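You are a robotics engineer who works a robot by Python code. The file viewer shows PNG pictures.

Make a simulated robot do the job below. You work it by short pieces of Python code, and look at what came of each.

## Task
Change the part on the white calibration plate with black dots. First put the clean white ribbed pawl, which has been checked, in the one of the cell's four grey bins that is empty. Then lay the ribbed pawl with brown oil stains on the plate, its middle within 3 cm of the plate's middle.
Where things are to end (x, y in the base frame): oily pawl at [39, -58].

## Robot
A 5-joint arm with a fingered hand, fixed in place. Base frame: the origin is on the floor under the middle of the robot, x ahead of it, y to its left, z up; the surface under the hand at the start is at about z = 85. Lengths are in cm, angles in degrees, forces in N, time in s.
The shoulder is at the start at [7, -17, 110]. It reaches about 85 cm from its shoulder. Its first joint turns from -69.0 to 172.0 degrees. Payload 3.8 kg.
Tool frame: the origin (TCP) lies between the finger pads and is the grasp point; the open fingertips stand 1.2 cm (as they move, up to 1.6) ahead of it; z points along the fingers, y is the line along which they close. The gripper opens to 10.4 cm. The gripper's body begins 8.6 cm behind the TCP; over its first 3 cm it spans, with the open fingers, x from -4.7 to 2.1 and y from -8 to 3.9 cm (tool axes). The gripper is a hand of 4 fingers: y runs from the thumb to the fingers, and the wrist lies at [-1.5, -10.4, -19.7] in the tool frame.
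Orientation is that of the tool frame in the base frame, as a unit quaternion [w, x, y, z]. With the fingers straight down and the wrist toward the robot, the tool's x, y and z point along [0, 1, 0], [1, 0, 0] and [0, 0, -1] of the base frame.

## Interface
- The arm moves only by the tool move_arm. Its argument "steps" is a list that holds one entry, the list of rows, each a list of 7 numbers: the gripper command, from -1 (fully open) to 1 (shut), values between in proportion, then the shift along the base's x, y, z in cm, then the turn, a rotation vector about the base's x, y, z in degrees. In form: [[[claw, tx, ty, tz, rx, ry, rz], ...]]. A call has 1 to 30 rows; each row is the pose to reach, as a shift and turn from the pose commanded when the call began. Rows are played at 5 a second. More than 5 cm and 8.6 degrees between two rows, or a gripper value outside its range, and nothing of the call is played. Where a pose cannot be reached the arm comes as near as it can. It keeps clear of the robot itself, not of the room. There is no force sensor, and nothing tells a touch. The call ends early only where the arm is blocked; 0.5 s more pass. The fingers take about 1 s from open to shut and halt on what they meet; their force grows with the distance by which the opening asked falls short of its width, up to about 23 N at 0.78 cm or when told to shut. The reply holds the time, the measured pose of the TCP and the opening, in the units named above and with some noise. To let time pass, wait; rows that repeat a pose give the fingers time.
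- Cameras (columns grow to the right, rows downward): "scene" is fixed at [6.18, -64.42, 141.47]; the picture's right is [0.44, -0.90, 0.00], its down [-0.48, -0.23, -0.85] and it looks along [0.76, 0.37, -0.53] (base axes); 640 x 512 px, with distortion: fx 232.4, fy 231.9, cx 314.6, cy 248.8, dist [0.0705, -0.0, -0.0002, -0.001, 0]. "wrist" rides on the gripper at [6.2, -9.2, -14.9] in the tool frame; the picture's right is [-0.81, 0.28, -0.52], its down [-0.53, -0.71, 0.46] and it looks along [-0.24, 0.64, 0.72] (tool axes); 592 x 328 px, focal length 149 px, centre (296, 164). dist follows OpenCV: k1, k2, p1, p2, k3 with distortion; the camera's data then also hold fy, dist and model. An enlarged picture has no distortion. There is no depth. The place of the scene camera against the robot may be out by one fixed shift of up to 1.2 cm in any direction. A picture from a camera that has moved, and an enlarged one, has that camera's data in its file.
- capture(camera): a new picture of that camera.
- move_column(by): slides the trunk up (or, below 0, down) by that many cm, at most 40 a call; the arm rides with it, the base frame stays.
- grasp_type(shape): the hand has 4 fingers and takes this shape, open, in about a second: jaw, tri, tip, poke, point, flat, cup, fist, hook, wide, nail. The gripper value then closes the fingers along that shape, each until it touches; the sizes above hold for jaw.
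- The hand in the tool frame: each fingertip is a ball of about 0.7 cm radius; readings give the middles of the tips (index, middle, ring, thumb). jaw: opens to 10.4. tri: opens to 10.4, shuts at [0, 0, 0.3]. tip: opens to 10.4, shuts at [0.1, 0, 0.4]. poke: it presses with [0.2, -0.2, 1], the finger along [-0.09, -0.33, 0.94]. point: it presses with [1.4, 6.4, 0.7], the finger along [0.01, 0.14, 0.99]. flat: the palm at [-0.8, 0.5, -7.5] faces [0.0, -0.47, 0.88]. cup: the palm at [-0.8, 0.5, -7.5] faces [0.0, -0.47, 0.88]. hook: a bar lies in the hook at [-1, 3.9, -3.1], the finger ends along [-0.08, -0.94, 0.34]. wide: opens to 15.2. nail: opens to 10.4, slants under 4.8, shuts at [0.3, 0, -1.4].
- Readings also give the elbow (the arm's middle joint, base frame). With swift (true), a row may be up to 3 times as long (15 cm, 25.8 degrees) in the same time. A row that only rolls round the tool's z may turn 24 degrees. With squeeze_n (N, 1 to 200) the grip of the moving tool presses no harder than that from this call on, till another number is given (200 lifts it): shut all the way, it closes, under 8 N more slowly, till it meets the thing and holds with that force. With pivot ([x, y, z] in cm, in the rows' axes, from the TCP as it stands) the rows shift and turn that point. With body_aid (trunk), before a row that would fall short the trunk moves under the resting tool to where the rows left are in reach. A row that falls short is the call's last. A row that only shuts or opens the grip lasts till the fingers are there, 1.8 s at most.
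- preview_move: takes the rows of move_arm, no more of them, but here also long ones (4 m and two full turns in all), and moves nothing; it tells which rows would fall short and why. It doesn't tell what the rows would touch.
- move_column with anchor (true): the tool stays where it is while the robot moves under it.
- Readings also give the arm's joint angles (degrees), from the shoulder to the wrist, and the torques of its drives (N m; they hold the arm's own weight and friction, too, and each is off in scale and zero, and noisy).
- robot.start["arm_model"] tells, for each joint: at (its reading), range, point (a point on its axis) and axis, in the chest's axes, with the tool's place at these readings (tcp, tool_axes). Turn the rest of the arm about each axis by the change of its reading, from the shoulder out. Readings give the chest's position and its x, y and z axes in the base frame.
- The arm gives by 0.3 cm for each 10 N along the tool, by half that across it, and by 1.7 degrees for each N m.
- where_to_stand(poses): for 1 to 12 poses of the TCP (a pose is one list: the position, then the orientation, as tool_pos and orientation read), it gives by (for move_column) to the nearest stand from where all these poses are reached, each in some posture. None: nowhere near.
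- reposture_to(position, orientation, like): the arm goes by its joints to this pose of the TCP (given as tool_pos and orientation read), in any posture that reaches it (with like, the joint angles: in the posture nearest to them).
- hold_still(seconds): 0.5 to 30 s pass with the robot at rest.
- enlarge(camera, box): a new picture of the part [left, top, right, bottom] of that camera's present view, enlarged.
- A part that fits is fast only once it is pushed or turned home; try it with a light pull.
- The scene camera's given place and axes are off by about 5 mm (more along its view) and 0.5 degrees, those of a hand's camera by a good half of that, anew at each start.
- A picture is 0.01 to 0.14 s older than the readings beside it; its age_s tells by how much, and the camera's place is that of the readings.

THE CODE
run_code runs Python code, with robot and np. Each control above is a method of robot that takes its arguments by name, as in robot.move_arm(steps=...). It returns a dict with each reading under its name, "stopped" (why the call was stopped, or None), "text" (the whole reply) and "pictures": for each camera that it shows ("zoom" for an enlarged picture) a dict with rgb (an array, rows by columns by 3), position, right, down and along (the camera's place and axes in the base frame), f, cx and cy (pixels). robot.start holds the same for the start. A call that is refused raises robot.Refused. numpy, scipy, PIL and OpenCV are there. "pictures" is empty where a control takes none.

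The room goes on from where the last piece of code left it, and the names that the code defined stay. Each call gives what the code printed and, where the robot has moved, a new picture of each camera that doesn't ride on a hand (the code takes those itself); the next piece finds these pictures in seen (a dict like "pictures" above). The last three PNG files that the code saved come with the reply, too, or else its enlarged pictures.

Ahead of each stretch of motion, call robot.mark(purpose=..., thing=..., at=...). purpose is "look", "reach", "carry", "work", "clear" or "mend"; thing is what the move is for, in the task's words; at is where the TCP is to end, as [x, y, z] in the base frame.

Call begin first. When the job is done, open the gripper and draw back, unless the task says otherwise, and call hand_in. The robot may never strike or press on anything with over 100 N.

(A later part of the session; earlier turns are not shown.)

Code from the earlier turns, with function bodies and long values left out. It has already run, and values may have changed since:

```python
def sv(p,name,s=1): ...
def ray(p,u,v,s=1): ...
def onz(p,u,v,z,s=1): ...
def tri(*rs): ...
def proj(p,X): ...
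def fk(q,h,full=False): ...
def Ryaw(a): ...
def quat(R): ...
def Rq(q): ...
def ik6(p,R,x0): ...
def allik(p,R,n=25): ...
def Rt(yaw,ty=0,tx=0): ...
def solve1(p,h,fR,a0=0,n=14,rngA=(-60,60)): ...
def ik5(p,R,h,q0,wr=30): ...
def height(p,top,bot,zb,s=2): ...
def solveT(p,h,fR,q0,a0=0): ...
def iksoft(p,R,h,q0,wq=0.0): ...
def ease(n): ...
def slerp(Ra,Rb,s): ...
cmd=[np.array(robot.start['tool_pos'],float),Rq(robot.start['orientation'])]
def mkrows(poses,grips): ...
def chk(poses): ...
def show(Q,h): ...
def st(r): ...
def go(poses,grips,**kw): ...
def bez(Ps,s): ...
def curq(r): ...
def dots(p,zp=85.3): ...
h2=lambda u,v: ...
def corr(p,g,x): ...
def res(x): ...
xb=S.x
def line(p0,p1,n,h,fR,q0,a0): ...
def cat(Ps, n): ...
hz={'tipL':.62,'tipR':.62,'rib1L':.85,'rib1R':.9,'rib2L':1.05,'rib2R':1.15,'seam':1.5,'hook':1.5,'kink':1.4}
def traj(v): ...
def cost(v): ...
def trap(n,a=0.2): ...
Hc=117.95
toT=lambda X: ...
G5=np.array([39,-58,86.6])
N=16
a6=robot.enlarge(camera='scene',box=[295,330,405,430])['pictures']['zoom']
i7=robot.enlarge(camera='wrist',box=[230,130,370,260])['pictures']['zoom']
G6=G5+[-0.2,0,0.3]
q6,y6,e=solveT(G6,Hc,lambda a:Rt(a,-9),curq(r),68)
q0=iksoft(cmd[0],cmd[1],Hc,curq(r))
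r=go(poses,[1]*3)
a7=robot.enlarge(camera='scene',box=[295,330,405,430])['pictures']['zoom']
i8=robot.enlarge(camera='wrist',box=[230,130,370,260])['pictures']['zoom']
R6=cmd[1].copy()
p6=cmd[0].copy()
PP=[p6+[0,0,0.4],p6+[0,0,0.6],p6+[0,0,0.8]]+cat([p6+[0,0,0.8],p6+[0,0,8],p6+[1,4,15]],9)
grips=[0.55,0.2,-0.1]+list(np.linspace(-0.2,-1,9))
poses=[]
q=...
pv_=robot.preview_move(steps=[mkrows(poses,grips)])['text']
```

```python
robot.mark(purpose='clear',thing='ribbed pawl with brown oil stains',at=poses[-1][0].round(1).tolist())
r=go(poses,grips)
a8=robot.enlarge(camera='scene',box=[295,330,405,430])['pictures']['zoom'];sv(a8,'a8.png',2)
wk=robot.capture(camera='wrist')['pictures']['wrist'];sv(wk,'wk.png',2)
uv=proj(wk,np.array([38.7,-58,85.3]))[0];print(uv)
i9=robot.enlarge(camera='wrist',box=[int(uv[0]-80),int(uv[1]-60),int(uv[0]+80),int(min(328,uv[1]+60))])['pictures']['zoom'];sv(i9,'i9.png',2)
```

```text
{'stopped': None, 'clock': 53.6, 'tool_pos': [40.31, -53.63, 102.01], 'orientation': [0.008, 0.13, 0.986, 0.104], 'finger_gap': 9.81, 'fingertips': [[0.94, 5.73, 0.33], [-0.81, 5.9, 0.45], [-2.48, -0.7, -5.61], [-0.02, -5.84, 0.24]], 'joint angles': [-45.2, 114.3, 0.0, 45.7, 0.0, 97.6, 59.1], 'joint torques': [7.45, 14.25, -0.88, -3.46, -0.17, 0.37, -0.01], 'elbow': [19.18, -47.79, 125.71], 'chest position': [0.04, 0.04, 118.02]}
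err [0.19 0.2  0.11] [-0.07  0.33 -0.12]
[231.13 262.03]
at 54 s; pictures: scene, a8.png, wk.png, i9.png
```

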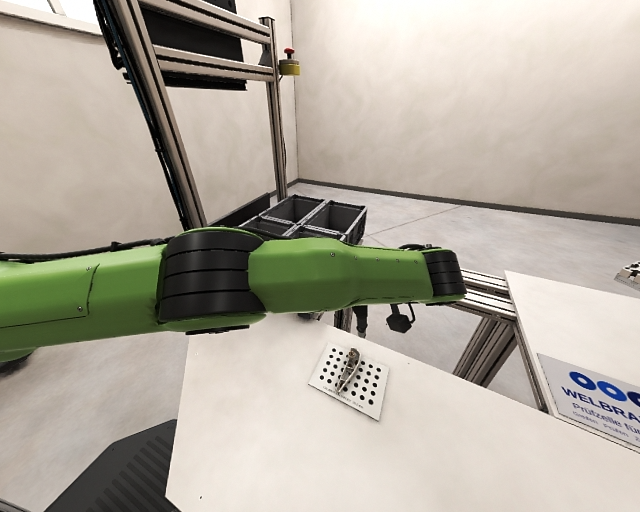

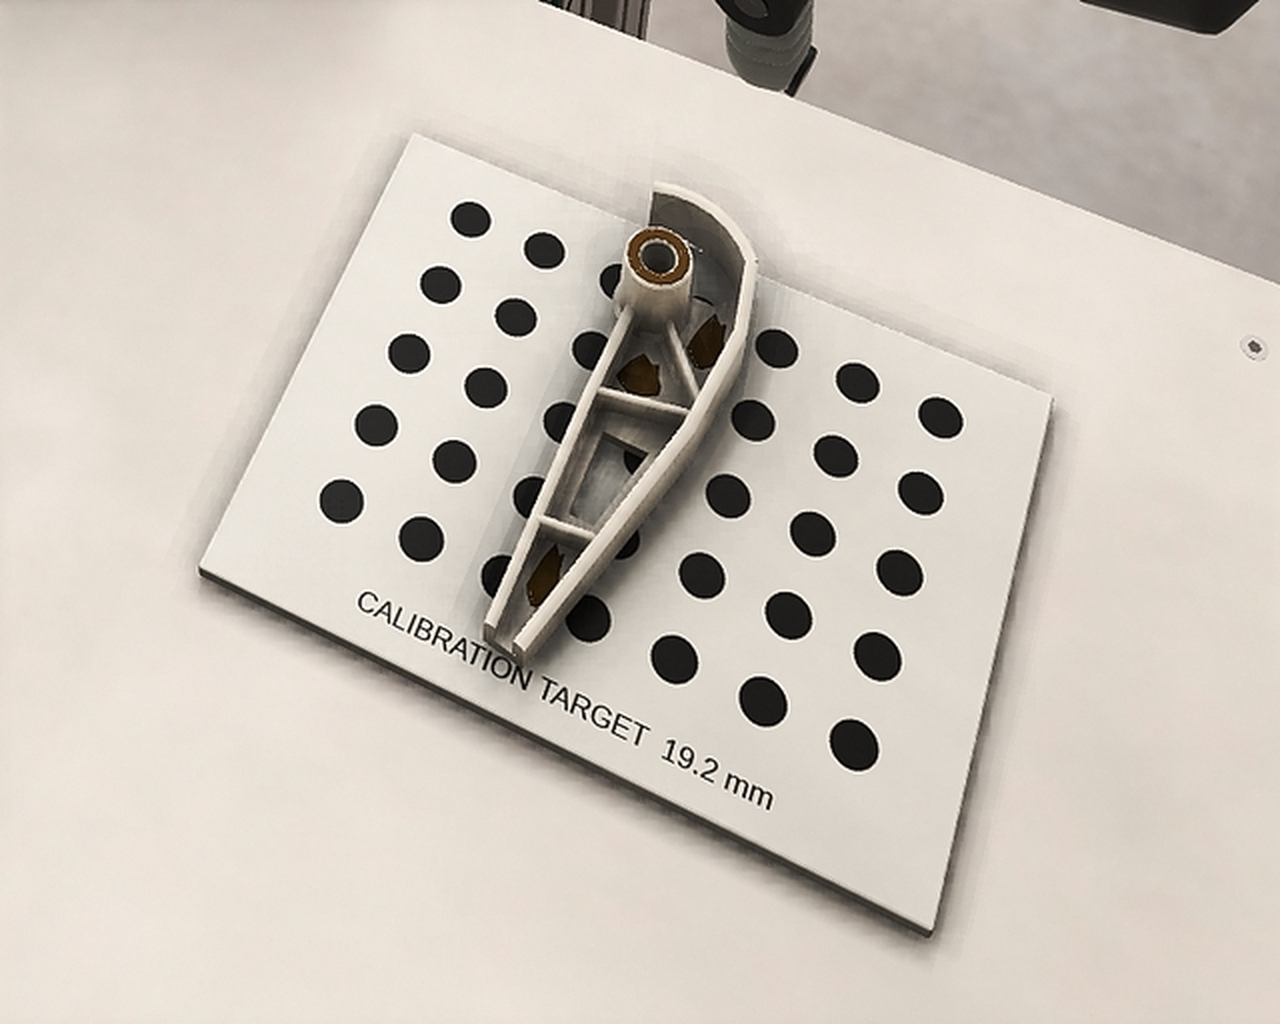

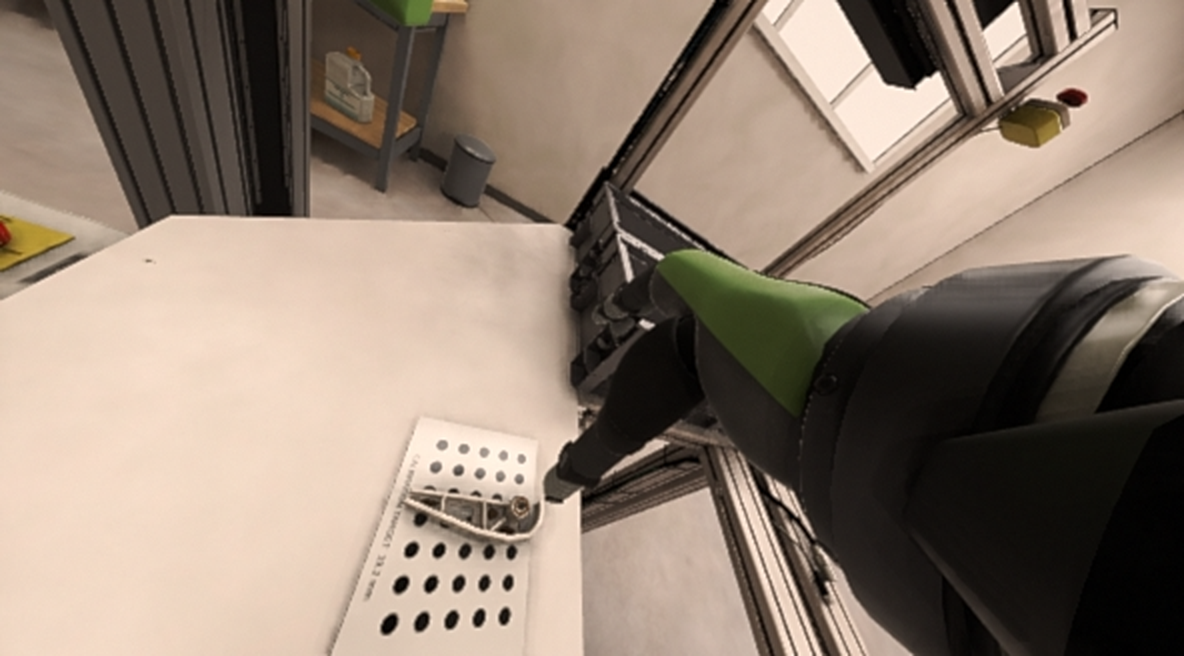

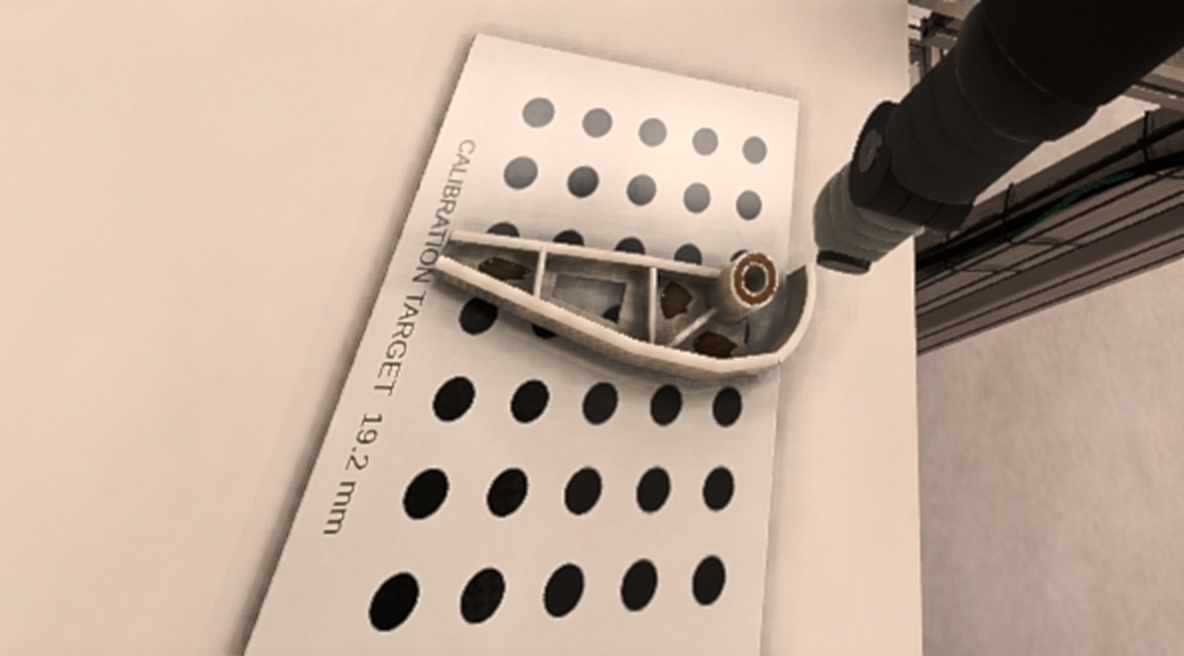

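```python
Cs=corr(a8,'S',xb)
pc=np.array([onz(Cs,*c,85.23,2) for c in [(414,134),(1056,398),(932,932),(200,569)]]);print(pc,pc.mean(0))
f={'tipL':(488,628),'tipR':(520,648),'seam':(750,262),'hook':(655,187),'kink':(738,345),'rib2R':(695,412),'boss':(658,257)}
W={k:onz(Cs,*v,85.23+hz[k],2) for k,v in f.items()}
for k in W: print(k,W[k])
A=np.array(list(W.values()));mid=(A.min(0)+A.max(0))/2
print('box middle',mid,'to plate middle',np.linalg.norm((mid-pc.mean(0))[:2]),'to goal',np.linalg.norm(mid[:2]-[39,-58]))
com=W['boss'][:2]+[-2.2,-0.8];print('approx mass centre',com,np.linalg.norm(com-pc.mean(0)[:2]))
print('boss tri',tri(ray(Cs,658,257,2),ray(corr(i9,None,xb),754,277,2)))
```

```text
[[ 44.51 -50.07  85.23]
 [ 44.61 -66.04  85.23]
 [ 32.65 -66.05  85.23]
 [ 32.55 -50.17  85.23]] [ 38.58 -58.08  85.23]
tipL [ 33.84 -56.32  85.85]
tipR [ 33.76 -57.07  85.85]
seam [ 43.8  -58.88  86.73]
hook [ 44.71 -56.25  86.73]
kink [ 41.75 -59.23  86.63]
rib2R [ 39.95 -58.82  86.38]
boss [ 42.53 -57.    87.4 ]
box middle [ 39.23 -57.74  86.62] to plate middle 0.7377114111508678 to goal 0.34857772219171135
approx mass centre [ 40.33 -57.8 ] 1.771072138252528
boss tri (array([ 42.62, -56.98,  87.26]), [0.0, 0.0])
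at 54 s; pictures: none, as the robot has not moved
```

Request:
hand_in()

```text
Handed in.
```

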